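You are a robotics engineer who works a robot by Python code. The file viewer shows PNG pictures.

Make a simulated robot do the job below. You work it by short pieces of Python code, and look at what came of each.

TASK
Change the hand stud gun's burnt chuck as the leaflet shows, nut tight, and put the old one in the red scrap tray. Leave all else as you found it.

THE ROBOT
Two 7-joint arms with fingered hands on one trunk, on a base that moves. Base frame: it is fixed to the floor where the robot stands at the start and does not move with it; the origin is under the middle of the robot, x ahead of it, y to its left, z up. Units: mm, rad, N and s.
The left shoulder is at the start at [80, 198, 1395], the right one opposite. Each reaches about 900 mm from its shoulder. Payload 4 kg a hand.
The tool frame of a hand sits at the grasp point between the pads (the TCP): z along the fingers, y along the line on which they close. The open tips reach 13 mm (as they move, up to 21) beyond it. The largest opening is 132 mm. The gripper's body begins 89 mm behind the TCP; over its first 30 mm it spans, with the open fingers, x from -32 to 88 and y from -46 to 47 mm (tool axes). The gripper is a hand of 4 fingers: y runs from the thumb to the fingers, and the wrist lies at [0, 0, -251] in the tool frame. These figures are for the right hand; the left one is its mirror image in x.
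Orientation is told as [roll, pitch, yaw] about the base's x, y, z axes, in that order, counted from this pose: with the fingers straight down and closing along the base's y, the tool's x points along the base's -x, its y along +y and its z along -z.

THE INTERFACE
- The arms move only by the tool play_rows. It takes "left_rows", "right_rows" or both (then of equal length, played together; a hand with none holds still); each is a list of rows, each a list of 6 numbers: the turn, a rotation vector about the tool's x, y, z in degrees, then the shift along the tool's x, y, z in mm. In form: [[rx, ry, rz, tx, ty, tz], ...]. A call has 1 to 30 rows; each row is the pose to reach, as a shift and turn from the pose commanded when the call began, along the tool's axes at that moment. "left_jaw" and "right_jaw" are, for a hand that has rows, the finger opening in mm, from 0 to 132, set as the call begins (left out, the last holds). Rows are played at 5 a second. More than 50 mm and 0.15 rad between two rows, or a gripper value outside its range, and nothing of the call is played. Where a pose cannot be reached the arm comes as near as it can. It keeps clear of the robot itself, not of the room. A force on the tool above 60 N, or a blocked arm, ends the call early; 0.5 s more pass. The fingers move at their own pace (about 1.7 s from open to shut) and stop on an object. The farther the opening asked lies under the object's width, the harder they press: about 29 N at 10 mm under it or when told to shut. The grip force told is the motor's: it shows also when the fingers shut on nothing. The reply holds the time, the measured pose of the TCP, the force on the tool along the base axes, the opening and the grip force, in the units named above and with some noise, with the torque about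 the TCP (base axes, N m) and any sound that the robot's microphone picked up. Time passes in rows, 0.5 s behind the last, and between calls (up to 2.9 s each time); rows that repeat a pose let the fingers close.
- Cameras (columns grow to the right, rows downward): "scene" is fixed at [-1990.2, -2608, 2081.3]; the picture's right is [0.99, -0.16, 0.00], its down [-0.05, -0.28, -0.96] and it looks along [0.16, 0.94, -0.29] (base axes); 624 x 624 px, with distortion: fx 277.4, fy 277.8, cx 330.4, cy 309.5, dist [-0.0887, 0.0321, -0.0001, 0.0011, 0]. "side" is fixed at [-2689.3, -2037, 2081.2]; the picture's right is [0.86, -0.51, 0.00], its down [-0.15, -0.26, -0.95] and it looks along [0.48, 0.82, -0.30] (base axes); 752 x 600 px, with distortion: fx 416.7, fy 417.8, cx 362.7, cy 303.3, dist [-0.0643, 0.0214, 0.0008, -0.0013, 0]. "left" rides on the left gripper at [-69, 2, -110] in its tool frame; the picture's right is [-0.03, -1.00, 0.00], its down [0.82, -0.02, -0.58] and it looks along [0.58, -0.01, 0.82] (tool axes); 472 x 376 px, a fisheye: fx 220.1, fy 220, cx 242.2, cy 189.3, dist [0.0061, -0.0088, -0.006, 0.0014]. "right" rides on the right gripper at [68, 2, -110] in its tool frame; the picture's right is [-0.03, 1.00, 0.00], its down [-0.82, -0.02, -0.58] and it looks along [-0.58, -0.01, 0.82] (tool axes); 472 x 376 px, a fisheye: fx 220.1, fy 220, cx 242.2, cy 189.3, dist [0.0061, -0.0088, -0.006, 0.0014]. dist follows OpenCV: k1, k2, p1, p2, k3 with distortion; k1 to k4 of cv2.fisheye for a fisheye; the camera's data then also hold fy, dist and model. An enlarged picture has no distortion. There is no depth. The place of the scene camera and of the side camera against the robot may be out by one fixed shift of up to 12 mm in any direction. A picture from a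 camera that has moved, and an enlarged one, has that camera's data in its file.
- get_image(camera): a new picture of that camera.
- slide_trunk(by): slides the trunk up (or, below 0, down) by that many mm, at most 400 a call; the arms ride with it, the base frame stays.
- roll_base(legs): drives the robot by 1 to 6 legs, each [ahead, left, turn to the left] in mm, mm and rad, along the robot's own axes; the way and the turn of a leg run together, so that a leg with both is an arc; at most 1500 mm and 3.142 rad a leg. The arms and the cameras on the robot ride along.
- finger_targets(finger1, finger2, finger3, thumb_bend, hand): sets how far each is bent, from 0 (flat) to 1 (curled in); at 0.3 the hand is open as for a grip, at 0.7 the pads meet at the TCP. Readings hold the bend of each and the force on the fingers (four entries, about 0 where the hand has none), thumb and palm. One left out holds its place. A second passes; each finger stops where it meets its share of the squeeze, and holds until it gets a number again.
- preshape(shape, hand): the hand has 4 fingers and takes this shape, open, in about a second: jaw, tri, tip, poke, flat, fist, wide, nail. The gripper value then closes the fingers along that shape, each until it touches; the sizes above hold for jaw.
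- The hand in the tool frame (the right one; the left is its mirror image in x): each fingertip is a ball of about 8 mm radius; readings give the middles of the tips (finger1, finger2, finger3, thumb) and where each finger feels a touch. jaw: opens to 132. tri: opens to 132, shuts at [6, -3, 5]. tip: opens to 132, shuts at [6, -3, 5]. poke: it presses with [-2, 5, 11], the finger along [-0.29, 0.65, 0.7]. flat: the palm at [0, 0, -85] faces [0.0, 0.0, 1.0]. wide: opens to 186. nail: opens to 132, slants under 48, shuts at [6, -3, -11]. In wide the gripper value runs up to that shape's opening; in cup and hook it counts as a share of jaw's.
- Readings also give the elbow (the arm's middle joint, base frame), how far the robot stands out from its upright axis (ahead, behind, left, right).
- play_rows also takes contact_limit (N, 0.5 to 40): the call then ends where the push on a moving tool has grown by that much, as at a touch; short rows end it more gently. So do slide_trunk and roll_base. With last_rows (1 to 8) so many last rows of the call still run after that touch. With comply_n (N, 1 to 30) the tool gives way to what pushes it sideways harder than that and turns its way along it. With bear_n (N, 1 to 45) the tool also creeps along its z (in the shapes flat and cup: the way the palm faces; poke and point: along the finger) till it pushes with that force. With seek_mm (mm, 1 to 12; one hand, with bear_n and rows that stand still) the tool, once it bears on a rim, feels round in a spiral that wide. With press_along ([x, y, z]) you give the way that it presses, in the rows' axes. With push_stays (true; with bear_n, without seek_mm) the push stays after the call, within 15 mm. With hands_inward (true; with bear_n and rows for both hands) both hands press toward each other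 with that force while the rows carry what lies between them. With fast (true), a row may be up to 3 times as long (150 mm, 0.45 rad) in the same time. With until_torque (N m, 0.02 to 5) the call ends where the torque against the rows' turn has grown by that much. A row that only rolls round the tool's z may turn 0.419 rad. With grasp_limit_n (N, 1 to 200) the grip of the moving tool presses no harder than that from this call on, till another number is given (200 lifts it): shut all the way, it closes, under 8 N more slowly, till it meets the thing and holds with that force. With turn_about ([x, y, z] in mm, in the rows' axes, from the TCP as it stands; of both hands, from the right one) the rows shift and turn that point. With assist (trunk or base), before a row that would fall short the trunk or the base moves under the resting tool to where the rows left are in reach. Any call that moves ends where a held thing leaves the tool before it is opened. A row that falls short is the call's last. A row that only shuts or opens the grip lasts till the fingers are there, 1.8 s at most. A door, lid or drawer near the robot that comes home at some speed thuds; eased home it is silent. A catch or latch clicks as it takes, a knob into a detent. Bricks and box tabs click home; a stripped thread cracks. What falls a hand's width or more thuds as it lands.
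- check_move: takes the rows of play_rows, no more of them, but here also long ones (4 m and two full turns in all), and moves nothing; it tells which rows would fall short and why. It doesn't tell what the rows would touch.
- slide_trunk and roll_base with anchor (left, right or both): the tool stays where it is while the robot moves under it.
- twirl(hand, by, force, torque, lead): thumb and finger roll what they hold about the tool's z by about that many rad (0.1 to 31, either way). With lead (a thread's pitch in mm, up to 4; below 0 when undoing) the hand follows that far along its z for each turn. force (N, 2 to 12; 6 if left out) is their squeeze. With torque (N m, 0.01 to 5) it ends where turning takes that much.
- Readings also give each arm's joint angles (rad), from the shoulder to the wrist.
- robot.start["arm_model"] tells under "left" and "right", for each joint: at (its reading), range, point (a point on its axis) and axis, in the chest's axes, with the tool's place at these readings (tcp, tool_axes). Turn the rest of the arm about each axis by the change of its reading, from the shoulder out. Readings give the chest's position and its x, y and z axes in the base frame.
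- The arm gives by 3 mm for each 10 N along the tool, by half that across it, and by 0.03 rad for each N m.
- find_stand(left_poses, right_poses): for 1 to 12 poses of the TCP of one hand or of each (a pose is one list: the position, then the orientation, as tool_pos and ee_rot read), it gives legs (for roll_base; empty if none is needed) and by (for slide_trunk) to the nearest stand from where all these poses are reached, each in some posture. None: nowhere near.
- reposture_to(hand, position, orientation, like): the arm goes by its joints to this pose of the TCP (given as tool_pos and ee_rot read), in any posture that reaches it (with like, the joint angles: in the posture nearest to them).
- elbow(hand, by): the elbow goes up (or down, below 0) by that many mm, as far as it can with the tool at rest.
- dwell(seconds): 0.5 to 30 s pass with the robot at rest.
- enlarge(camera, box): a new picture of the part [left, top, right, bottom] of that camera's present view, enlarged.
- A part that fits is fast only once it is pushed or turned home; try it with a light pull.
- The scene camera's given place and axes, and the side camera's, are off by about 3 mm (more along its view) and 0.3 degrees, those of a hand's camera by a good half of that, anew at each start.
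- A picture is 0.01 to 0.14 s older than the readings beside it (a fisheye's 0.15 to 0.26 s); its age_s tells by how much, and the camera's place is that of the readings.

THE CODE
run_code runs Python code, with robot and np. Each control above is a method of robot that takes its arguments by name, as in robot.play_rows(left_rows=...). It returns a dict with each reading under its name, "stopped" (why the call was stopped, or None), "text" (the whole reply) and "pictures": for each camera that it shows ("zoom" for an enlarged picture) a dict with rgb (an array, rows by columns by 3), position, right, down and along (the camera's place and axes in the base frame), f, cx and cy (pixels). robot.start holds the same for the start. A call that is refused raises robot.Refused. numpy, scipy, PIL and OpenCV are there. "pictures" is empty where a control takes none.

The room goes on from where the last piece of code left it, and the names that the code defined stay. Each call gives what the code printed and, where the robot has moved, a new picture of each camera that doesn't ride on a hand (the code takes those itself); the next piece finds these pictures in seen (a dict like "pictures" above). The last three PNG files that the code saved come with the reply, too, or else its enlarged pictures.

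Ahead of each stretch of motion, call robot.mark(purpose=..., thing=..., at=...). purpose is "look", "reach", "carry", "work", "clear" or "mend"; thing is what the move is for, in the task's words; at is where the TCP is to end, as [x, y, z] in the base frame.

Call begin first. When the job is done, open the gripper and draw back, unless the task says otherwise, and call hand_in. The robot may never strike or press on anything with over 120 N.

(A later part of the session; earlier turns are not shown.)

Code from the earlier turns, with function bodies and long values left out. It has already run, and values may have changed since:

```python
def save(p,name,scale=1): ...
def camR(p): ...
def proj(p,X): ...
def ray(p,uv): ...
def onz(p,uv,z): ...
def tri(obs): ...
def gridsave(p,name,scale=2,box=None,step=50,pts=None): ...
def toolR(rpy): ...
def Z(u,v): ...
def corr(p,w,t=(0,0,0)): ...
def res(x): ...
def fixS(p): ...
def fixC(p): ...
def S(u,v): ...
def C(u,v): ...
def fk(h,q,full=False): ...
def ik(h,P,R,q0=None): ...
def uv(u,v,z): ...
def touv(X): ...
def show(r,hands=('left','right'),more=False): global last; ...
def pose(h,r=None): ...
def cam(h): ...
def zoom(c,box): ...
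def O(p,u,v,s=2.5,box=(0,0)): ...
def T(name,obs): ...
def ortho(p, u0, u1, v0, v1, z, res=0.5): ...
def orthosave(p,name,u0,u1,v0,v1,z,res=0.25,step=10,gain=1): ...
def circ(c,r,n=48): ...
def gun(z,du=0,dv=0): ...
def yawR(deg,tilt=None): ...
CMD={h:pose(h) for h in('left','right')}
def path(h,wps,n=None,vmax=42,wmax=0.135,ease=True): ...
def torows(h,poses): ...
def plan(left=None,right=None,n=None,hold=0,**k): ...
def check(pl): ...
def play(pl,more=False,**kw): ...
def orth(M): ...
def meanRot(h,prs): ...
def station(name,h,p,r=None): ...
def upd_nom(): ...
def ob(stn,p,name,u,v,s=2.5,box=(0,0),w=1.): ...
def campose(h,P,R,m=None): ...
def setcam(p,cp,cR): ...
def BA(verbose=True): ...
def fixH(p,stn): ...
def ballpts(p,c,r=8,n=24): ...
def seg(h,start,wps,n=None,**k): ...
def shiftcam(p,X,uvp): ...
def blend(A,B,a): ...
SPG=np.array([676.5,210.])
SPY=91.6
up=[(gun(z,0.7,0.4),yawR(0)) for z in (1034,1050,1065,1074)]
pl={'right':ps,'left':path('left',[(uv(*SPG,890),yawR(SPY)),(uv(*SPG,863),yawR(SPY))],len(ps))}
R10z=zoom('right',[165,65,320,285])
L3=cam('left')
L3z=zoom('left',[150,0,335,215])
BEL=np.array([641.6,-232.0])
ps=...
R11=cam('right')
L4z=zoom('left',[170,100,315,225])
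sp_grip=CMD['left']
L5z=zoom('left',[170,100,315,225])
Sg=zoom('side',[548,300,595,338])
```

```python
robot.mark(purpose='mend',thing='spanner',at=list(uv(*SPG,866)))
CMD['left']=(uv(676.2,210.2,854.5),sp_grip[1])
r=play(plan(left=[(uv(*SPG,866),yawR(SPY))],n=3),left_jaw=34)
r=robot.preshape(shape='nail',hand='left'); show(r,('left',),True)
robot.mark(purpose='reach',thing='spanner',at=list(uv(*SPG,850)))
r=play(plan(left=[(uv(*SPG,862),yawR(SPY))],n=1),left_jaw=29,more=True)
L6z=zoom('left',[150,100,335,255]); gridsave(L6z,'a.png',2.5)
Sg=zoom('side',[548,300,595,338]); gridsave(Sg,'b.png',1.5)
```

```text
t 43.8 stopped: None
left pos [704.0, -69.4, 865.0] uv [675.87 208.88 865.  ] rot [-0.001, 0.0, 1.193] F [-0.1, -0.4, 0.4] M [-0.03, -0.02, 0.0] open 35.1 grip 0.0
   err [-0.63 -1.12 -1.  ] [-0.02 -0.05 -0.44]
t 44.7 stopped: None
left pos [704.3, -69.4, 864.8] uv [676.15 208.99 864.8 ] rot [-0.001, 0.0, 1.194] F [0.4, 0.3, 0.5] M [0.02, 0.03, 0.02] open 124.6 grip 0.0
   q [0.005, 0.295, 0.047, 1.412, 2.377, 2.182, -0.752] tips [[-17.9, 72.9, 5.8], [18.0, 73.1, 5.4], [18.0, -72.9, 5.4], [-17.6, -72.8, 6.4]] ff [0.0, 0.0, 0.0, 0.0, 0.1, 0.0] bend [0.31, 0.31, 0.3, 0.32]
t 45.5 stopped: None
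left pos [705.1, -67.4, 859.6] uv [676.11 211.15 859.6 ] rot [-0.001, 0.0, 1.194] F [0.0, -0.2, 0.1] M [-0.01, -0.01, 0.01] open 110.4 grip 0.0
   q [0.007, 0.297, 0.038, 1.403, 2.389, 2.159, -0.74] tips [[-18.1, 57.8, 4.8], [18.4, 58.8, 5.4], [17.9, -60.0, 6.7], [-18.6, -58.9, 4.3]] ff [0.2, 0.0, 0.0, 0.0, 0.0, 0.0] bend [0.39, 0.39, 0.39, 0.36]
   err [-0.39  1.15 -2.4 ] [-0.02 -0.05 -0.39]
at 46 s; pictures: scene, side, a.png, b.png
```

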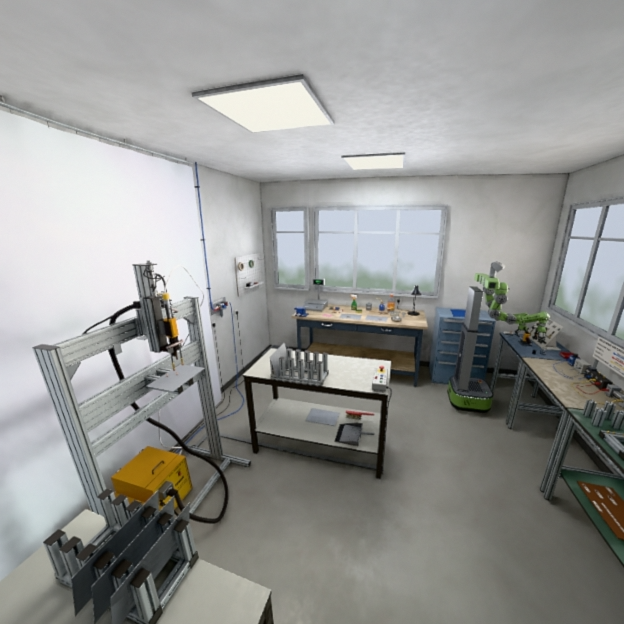

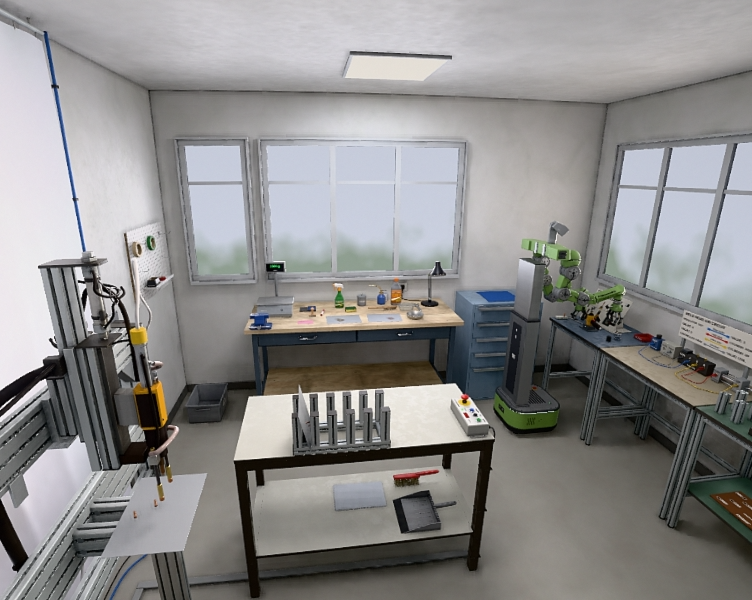

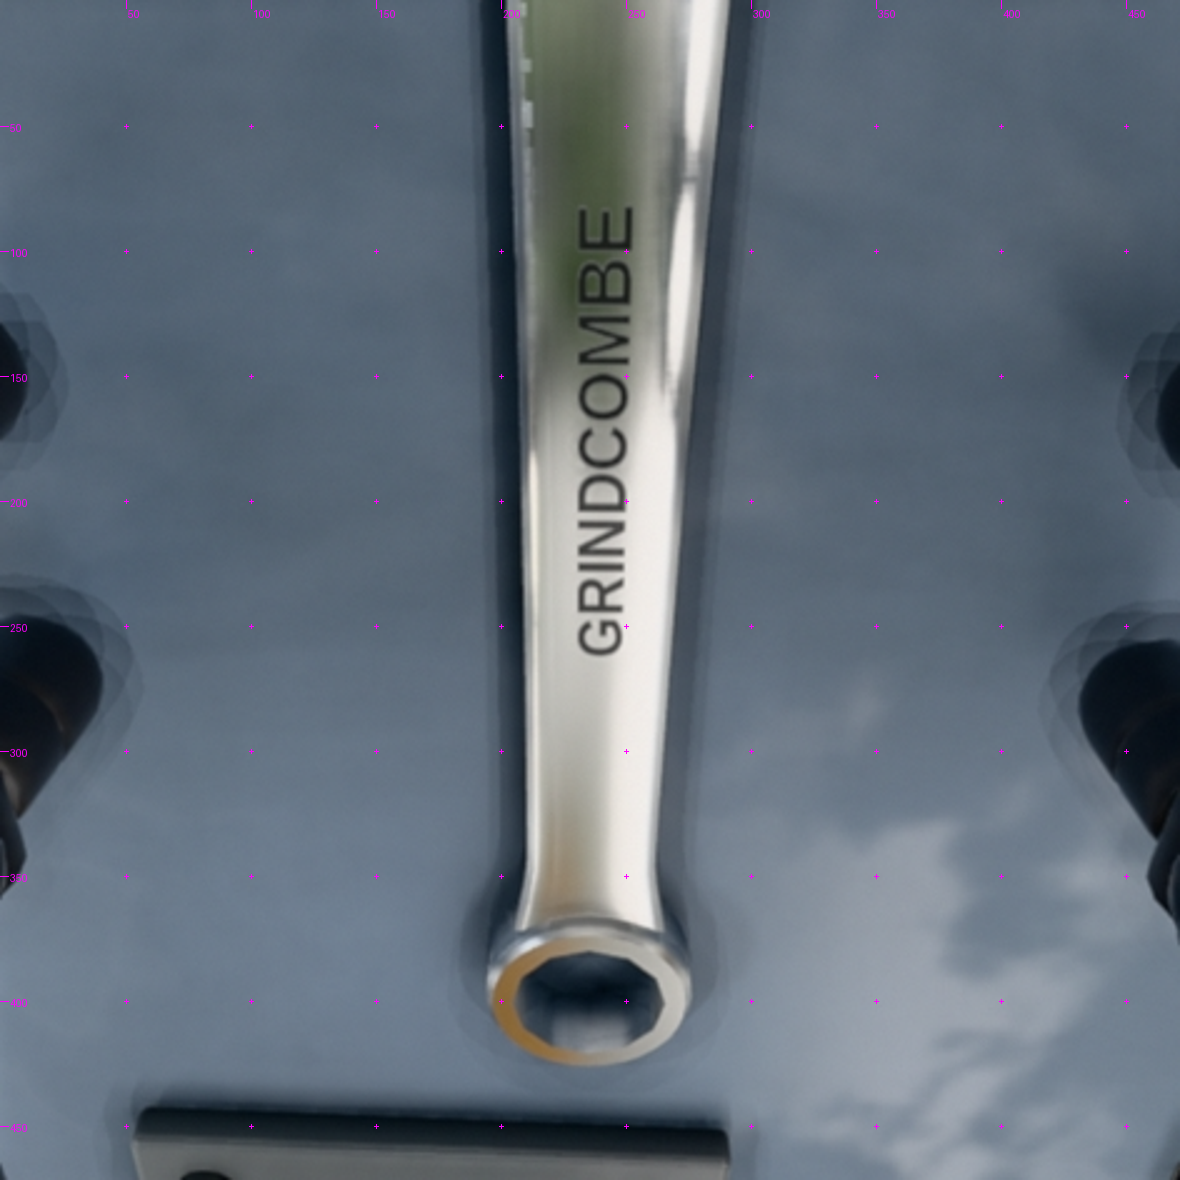

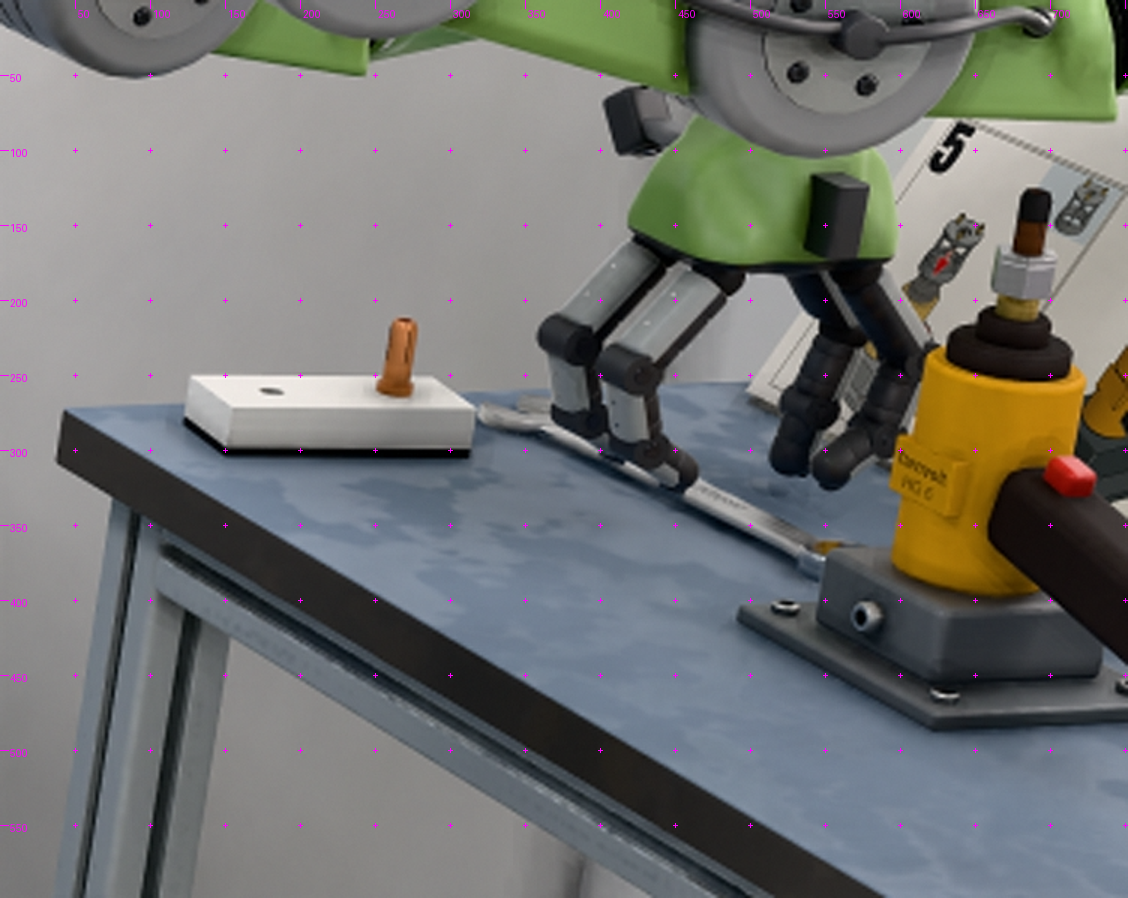

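```python
CMD['left']=(uv(676.1,209.8,860.5),yawR(91.25))
r=play({'left':[CMD['left']]},left_jaw=29,more=True)
L6z=zoom('left',[150,100,335,255]); gridsave(L6z,'a.png',2.5)
Sg=zoom('side',[548,300,595,338]); gridsave(Sg,'b.png',1.5)
```

```text
t 47.3 stopped: None
left pos [705.0, -67.9, 859.9] uv [676.21 210.65 859.9 ] rot [-0.001, 0.0, 1.194] F [-0.6, -0.8, 0.2] M [0.02, -0.01, 0.01] open 29.0 grip 0.1
   q [0.007, 0.297, 0.038, 1.403, 2.389, 2.159, -0.74] tips [[-17.8, 20.4, -12.1], [17.5, 21.1, -10.6], [17.6, -20.5, -11.2], [-17.5, -22.8, -10.9]] ff [0.0, 0.0, 0.0, 0.0, 0.0, 0.0] bend [0.67, 0.67, 0.68, 0.5]
   err [ 0.11  0.85 -0.6 ] [-0.02 -0.05 -0.04]
at 47 s; pictures: scene, side, a.png, b.png
```

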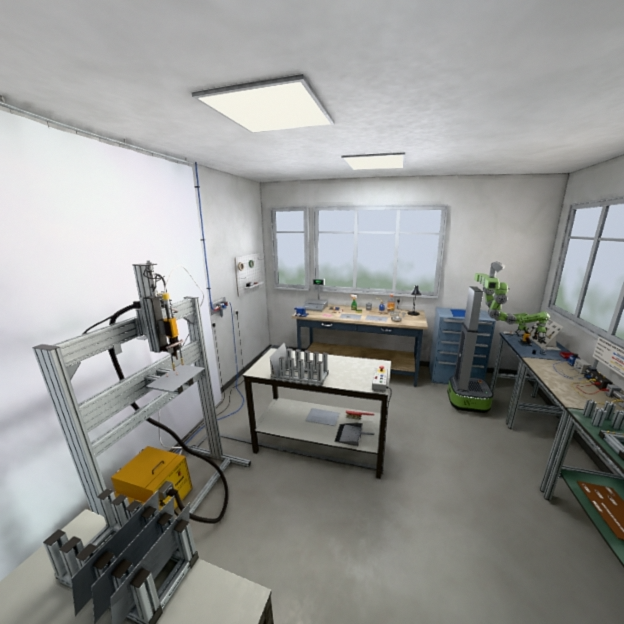

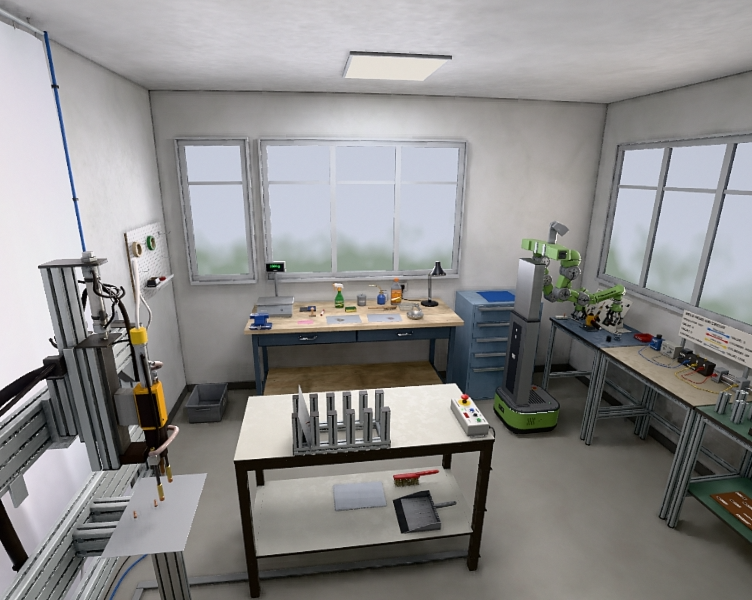

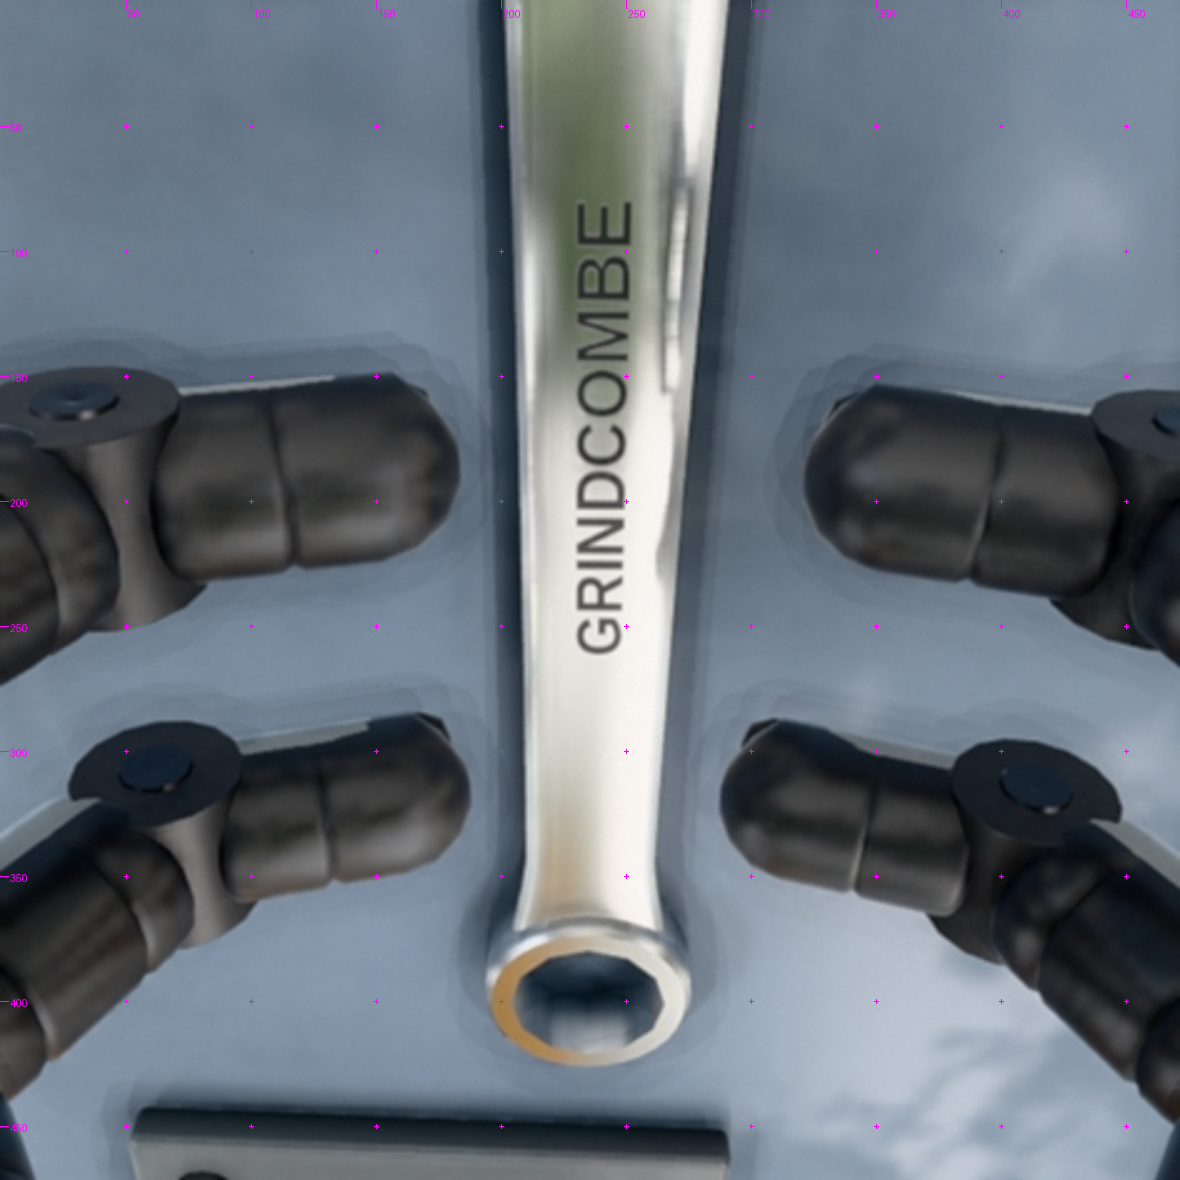

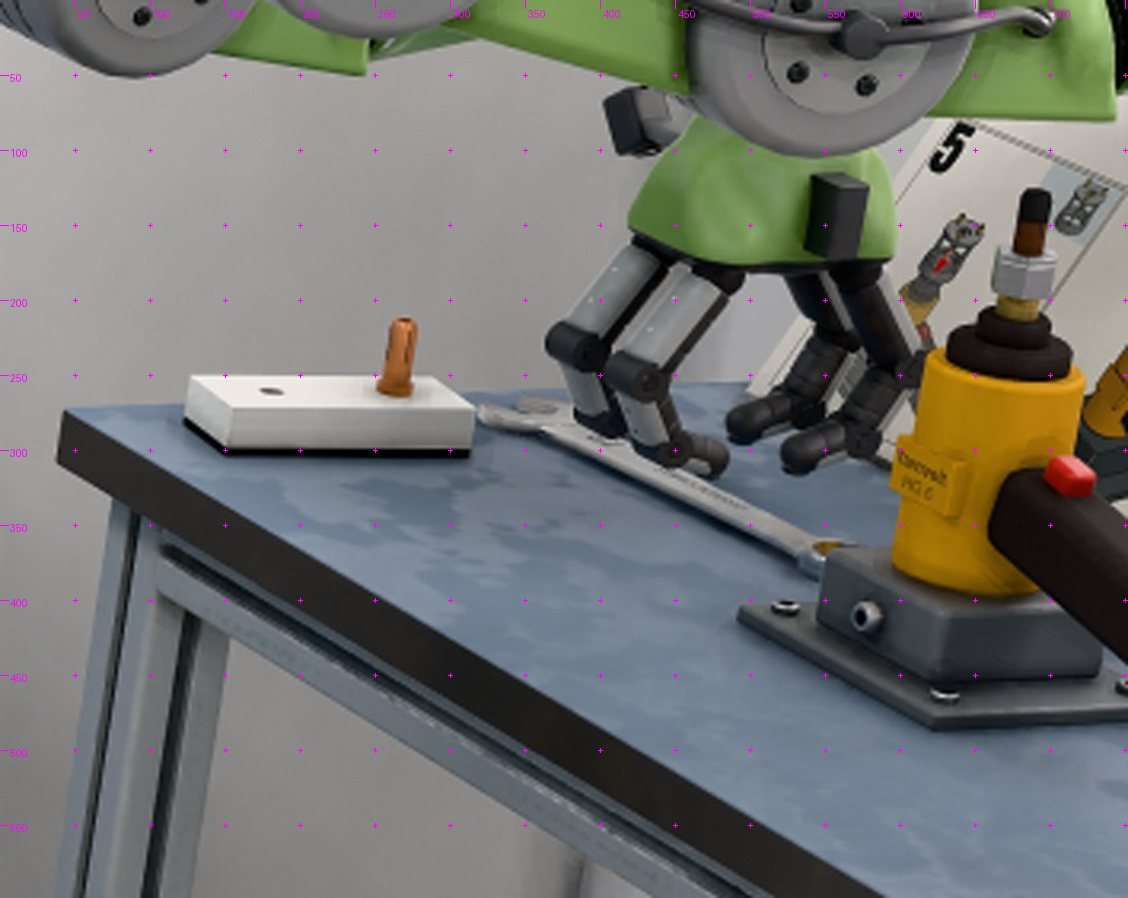

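```python
r=play({'left':[(uv(*SPG,z),yawR(SPY)) for z in (855,850,846,843,841,839.5,838,836.5,835,833.5)]},contact_limit=3,more=True)
CMD['left']=(uv(*SPG,pose('left')[0][2]),yawR(SPY)); sp_grip=CMD['left']
r=play({'left':[CMD['left']]*8},left_jaw=0,bear_n=3,grasp_limit_n=5,more=True)
L7z=zoom('left',[150,100,335,255]); gridsave(L7z,'a.png',2.5)
Sg=zoom('side',[548,300,595,338]); gridsave(Sg,'b.png',1.5)
```

```text
t 50.0 stopped: stopped in row 10 (left hand): the force on the tool changed by as much as was asked; the commanded pose now lies on the row's line, as far along as the tool got
left pos [706.9, -67.9, 838.3] uv [677.96 211.38 838.3 ] rot [0.002, 0.0, 1.204] F [-0.3, -0.5, -0.3] M [-0.04, 0.0, 0.01] open 29.3 grip 0.0
   q [0.007, 0.319, 0.002, 1.347, 2.452, 2.049, -0.668] tips [[-17.4, 22.5, -11.3], [18.8, 22.0, -11.6], [17.6, -23.1, -11.1], [-17.5, -22.8, -10.9]] ff [0.1, 0.0, 0.0, 0.1, 0.1, 0.1] bend [0.66, 0.66, 0.66, 0.5]
t 52.6 stopped: None
left pos [705.4, -67.7, 835.7] uv [676.5  210.99 835.7 ] rot [0.0, 0.002, 1.204] F [-1.1, -1.1, 4.3] M [-0.02, -0.01, 0.04] open 15.8 grip 4.8
   q [0.009, 0.318, 0.002, 1.346, 2.459, 2.042, -0.665] tips [[-18.4, 14.6, -12.1], [18.7, 13.7, -12.1], [18.1, -14.8, -12.3], [-17.9, -15.2, -12.0]] ff [3.8, 4.4, 5.9, 0.0, 2.1, 0.0] bend [0.72, 0.72, 0.71, 0.54]
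  | left_touch: [[-18.6, 9.2, -8.7], [18.1, 8.2, -8.9], [17.3, -11.0, -8.5], [-18.7, -10.2, -9.3]]
at 53 s; pictures: scene, side, a.png, b.png
```

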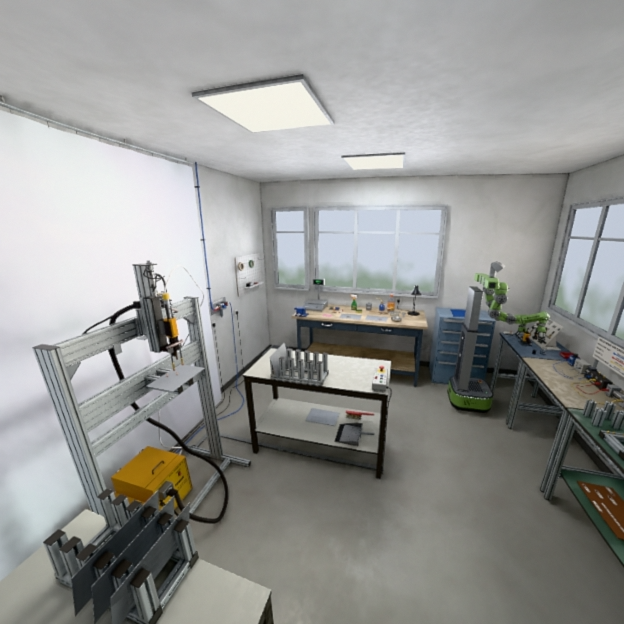

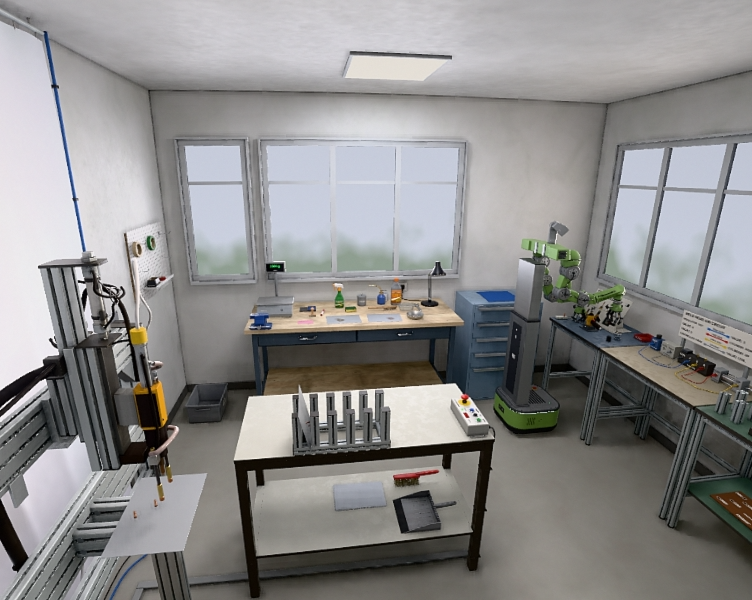

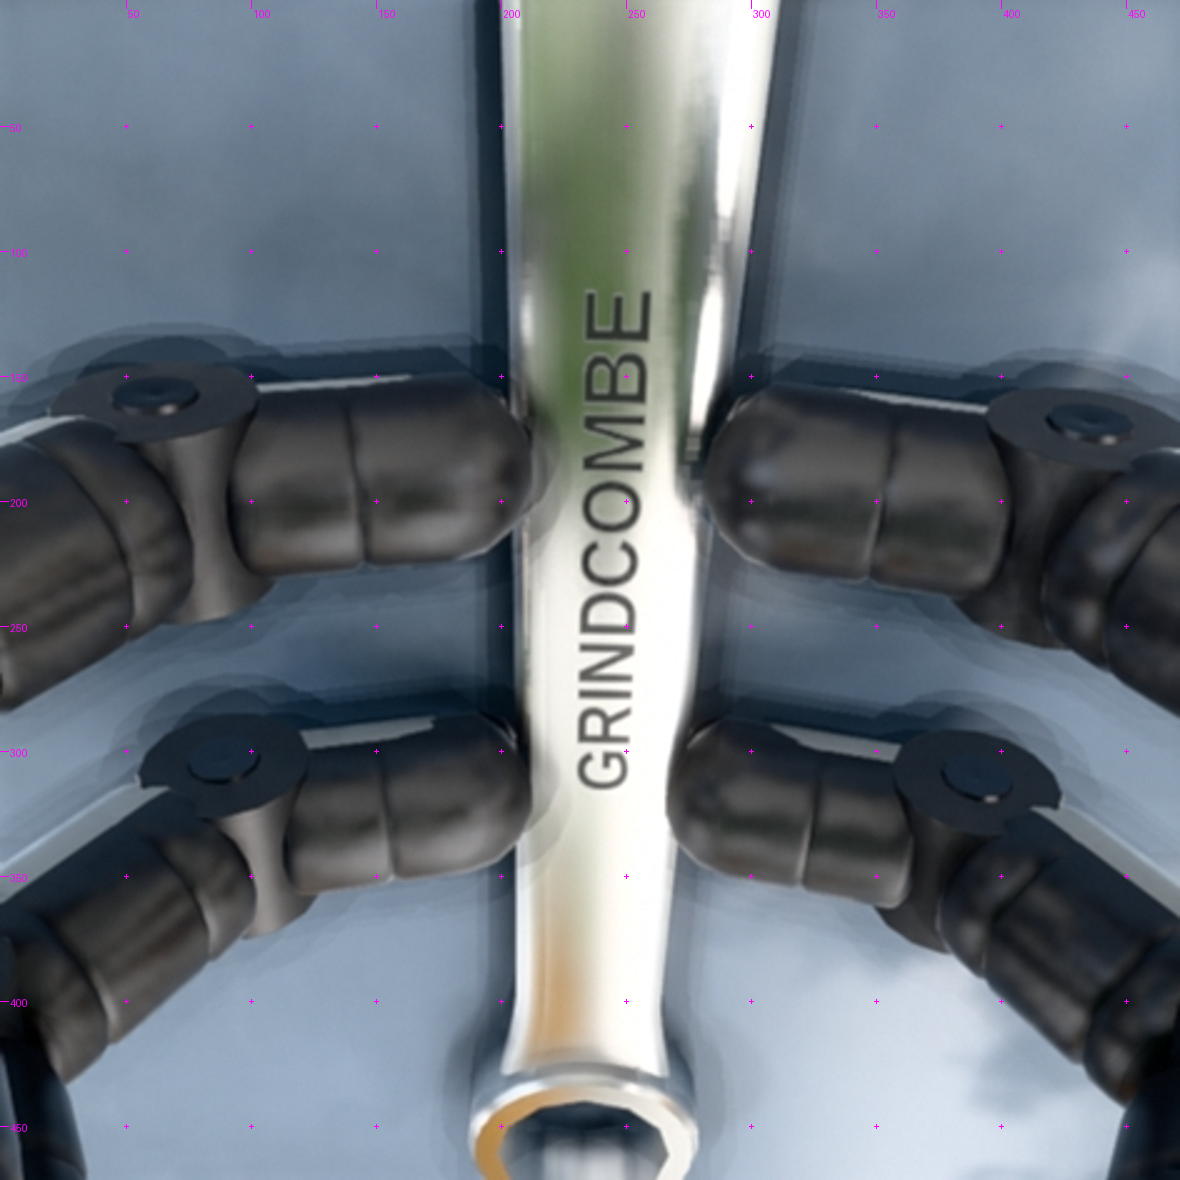

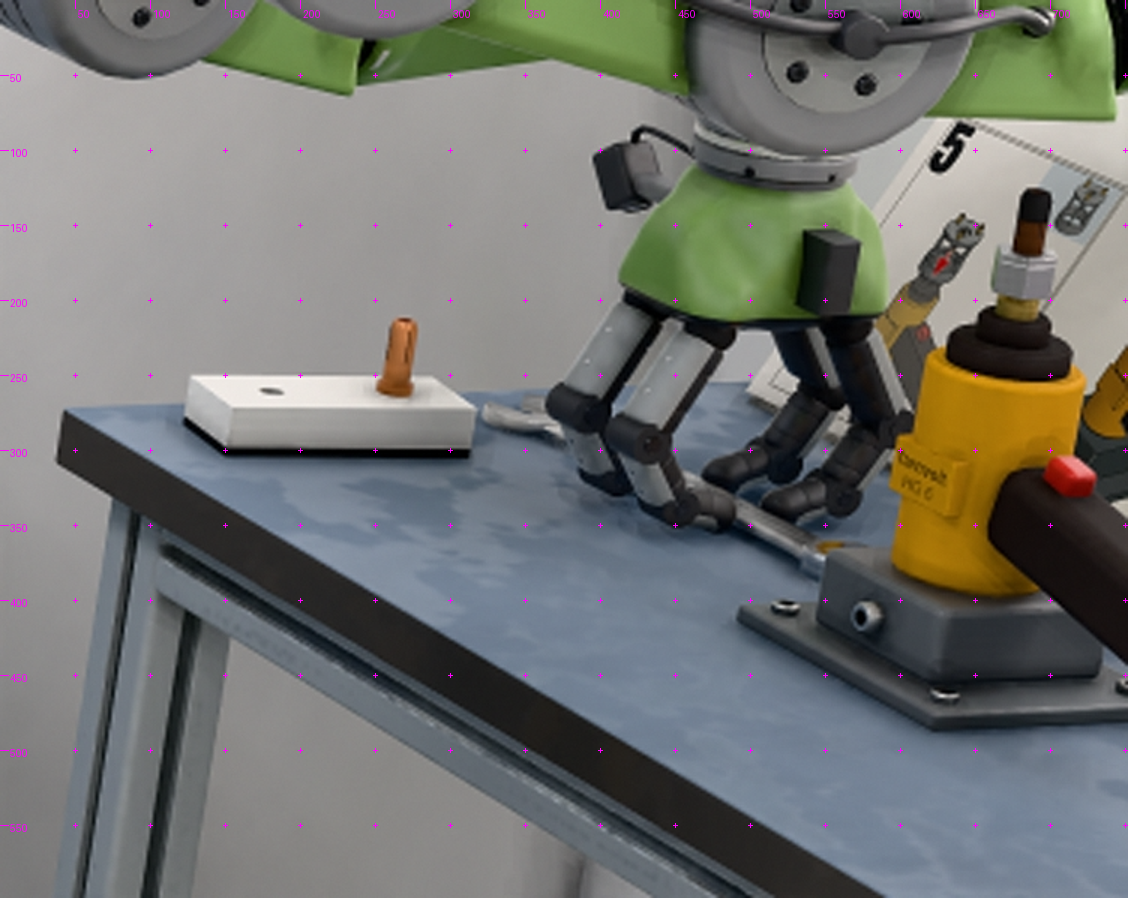

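```python
CMD['left']=(uv(676.5,210.5,835.5),yawR(SPY)); sp_grip=CMD['left']
r=play({'left':[CMD['left']]*4},left_jaw=0,bear_n=3,grasp_limit_n=30,more=True)
L8z=zoom('left',[150,100,335,255]); gridsave(L8z,'a.png',2.5)
```

```text
t 54.0 stopped: None
left pos [705.7, -68.5, 838.5] uv [677.09 210.37 838.5 ] rot [0.0, 0.002, 1.206] F [-1.2, -0.5, 4.5] M [-0.08, 0.0, 0.07] open 13.9 grip 5.4
   q [0.009, 0.318, 0.005, 1.349, 2.454, 2.053, -0.67] tips [[-17.6, 14.0, -12.1], [18.0, 13.3, -13.0], [17.9, -14.3, -12.1], [-18.1, -15.1, -11.8]] ff [5.0, 4.9, 6.7, 0.1, 2.1, 0.0] bend [0.72, 0.72, 0.72, 0.55]
  | left_touch: [[-18.1, 7.7, -7.8], [16.6, 7.8, -6.6], [17.9, -8.9, -7.6], [-20.1, -9.8, -6.5]]
at 54 s; pictures: scene, side, a.png
```

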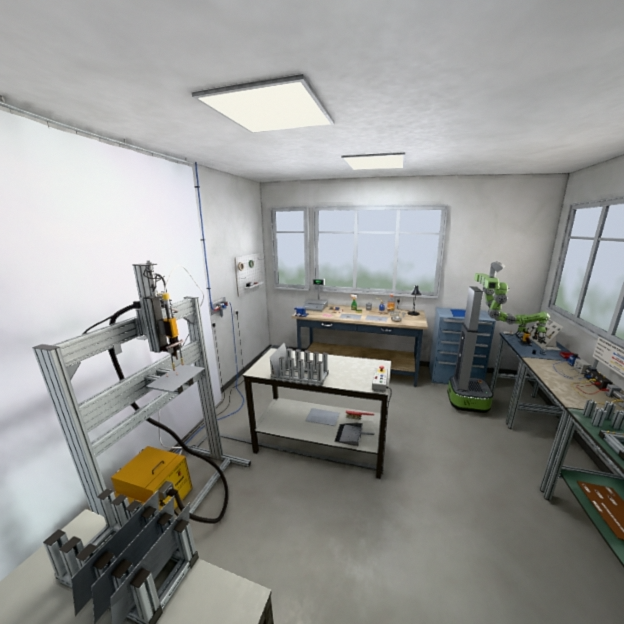

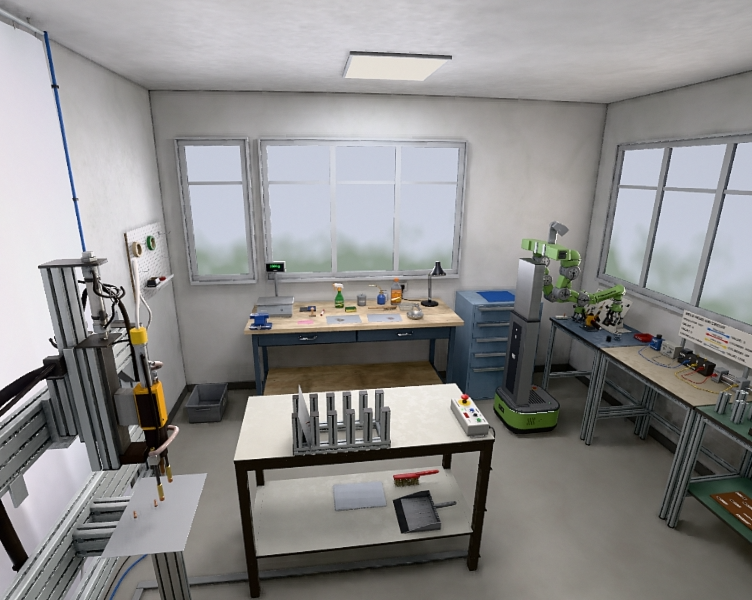

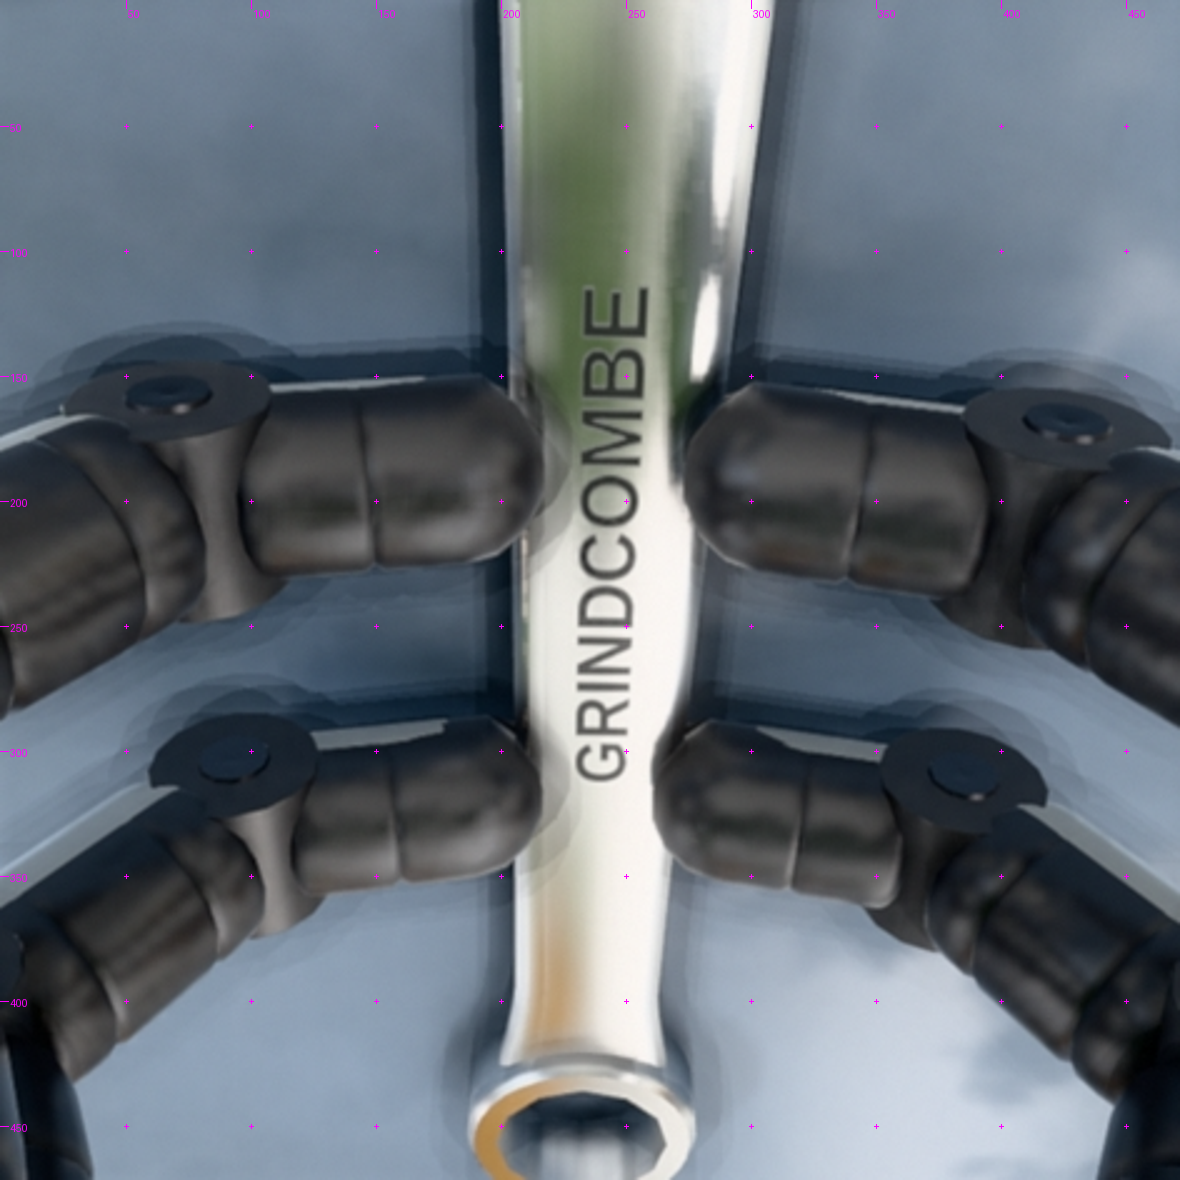

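```python
robot.mark(purpose='carry',thing='spanner',at=list(uv(*SPG,850)))
CMD['left']=(uv(676.7,210.4,837.2),yawR(SPY))
r=play({'left':[(uv(676.7,210.4,z),yawR(SPY)) for z in (841,846,849,849,849)]},more=True)
L9z=zoom('left',[150,100,335,255]); gridsave(L9z,'a.png',2.5)
Sg=zoom('side',[548,300,595,338]); gridsave(Sg,'b.png',1.5)
```

```text
t 55.1 stopped: None
left pos [705.5, -68.8, 847.6] uv [677.02 210.01 847.6 ] rot [0.002, 0.002, 1.202] F [0.1, -0.1, -1.3] M [-0.03, 0.02, 0.01] open 13.9 grip 5.3
   q [0.007, 0.305, 0.024, 1.372, 2.426, 2.1, -0.698] tips [[-17.6, 14.0, -12.1], [18.0, 13.3, -13.0], [18.8, -14.6, -12.1], [-18.0, -16.3, -11.2]] ff [2.9, 3.8, 4.7, 0.0, 1.8, 0.1] bend [0.72, 0.72, 0.72, 0.55]
  | left_touch: [[-19.8, 7.7, -6.8], [17.3, 8.0, -6.4], [15.5, -9.6, -6.1], [-20.8, -12.1, -4.6]]
   err [ 0.32 -0.39 -1.4 ] [-0.07  0.15  0.07]
at 55 s; pictures: scene, side, a.png, b.png
```

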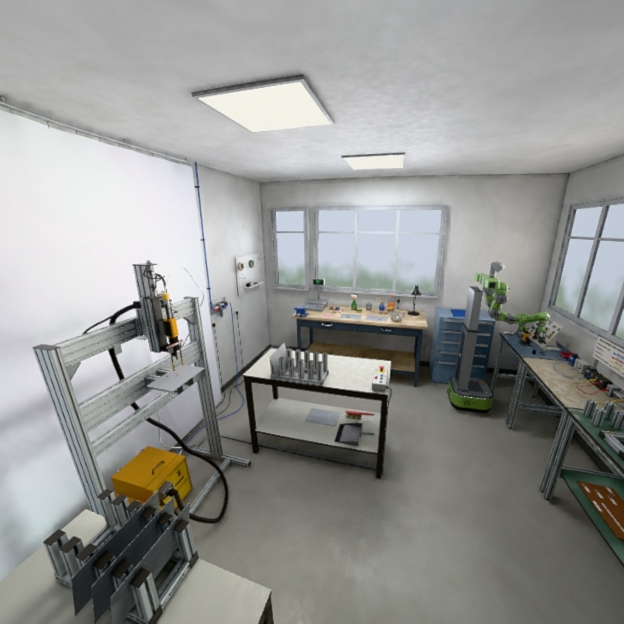

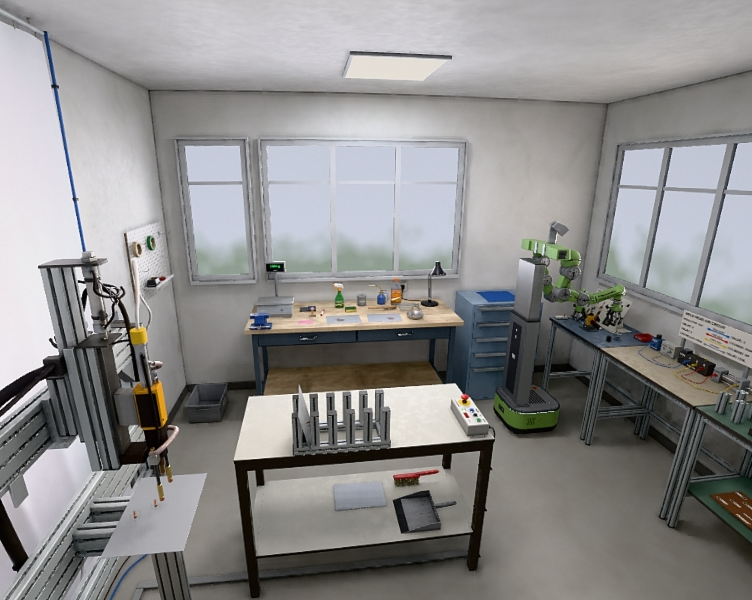

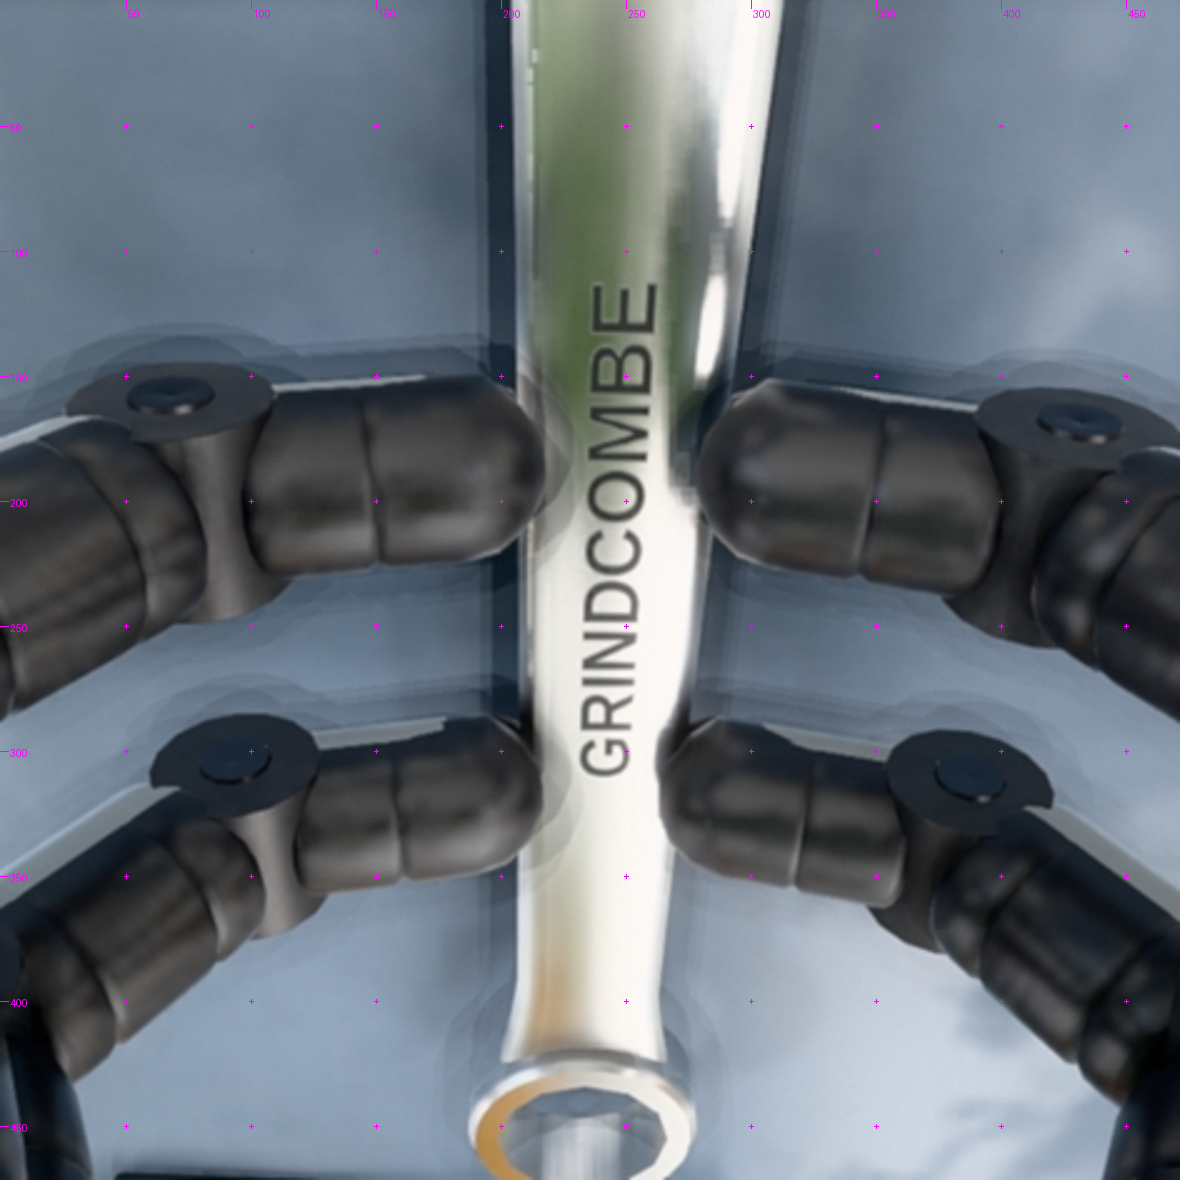

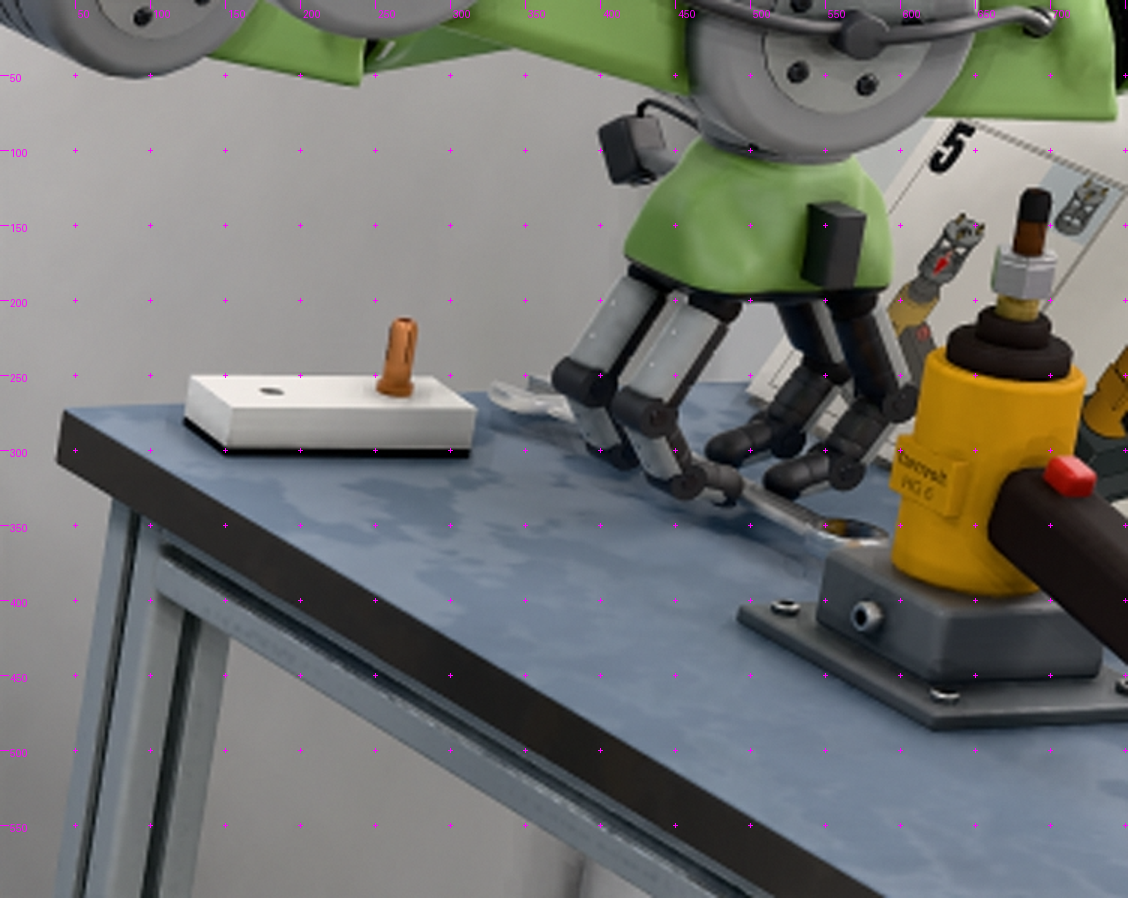

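```python
r=play({'left':[CMD['left']]*3},left_jaw=4,grasp_limit_n=200,more=True)
L10z=zoom('left',[150,100,335,255]); gridsave(L10z,'a.png',2.5)
```

```text
t 55.9 stopped: None
left pos [705.4, -68.8, 847.5] uv [676.93 209.97 847.5 ] rot [0.002, 0.002, 1.204] F [0.4, 0.5, -0.9] M [-0.04, 0.01, 0.0] open 14.0 grip 5.1
   q [0.007, 0.305, 0.024, 1.372, 2.426, 2.1, -0.696] tips [[-17.6, 14.0, -12.1], [18.0, 13.3, -13.0], [18.8, -14.6, -12.1], [-18.9, -15.7, -12.2]] ff [3.0, 3.8, 4.7, 0.0, 1.8, 0.0] bend [0.72, 0.72, 0.72, 0.55]
  | left_touch: [[-19.1, 8.2, -6.0], [17.4, 7.5, -7.2], [17.2, -9.5, -7.4], [-22.7, -10.5, -5.0]]
   err [ 0.23 -0.43 -1.5 ] [-0.07  0.15  0.19]
at 56 s; pictures: scene, side, a.png
```

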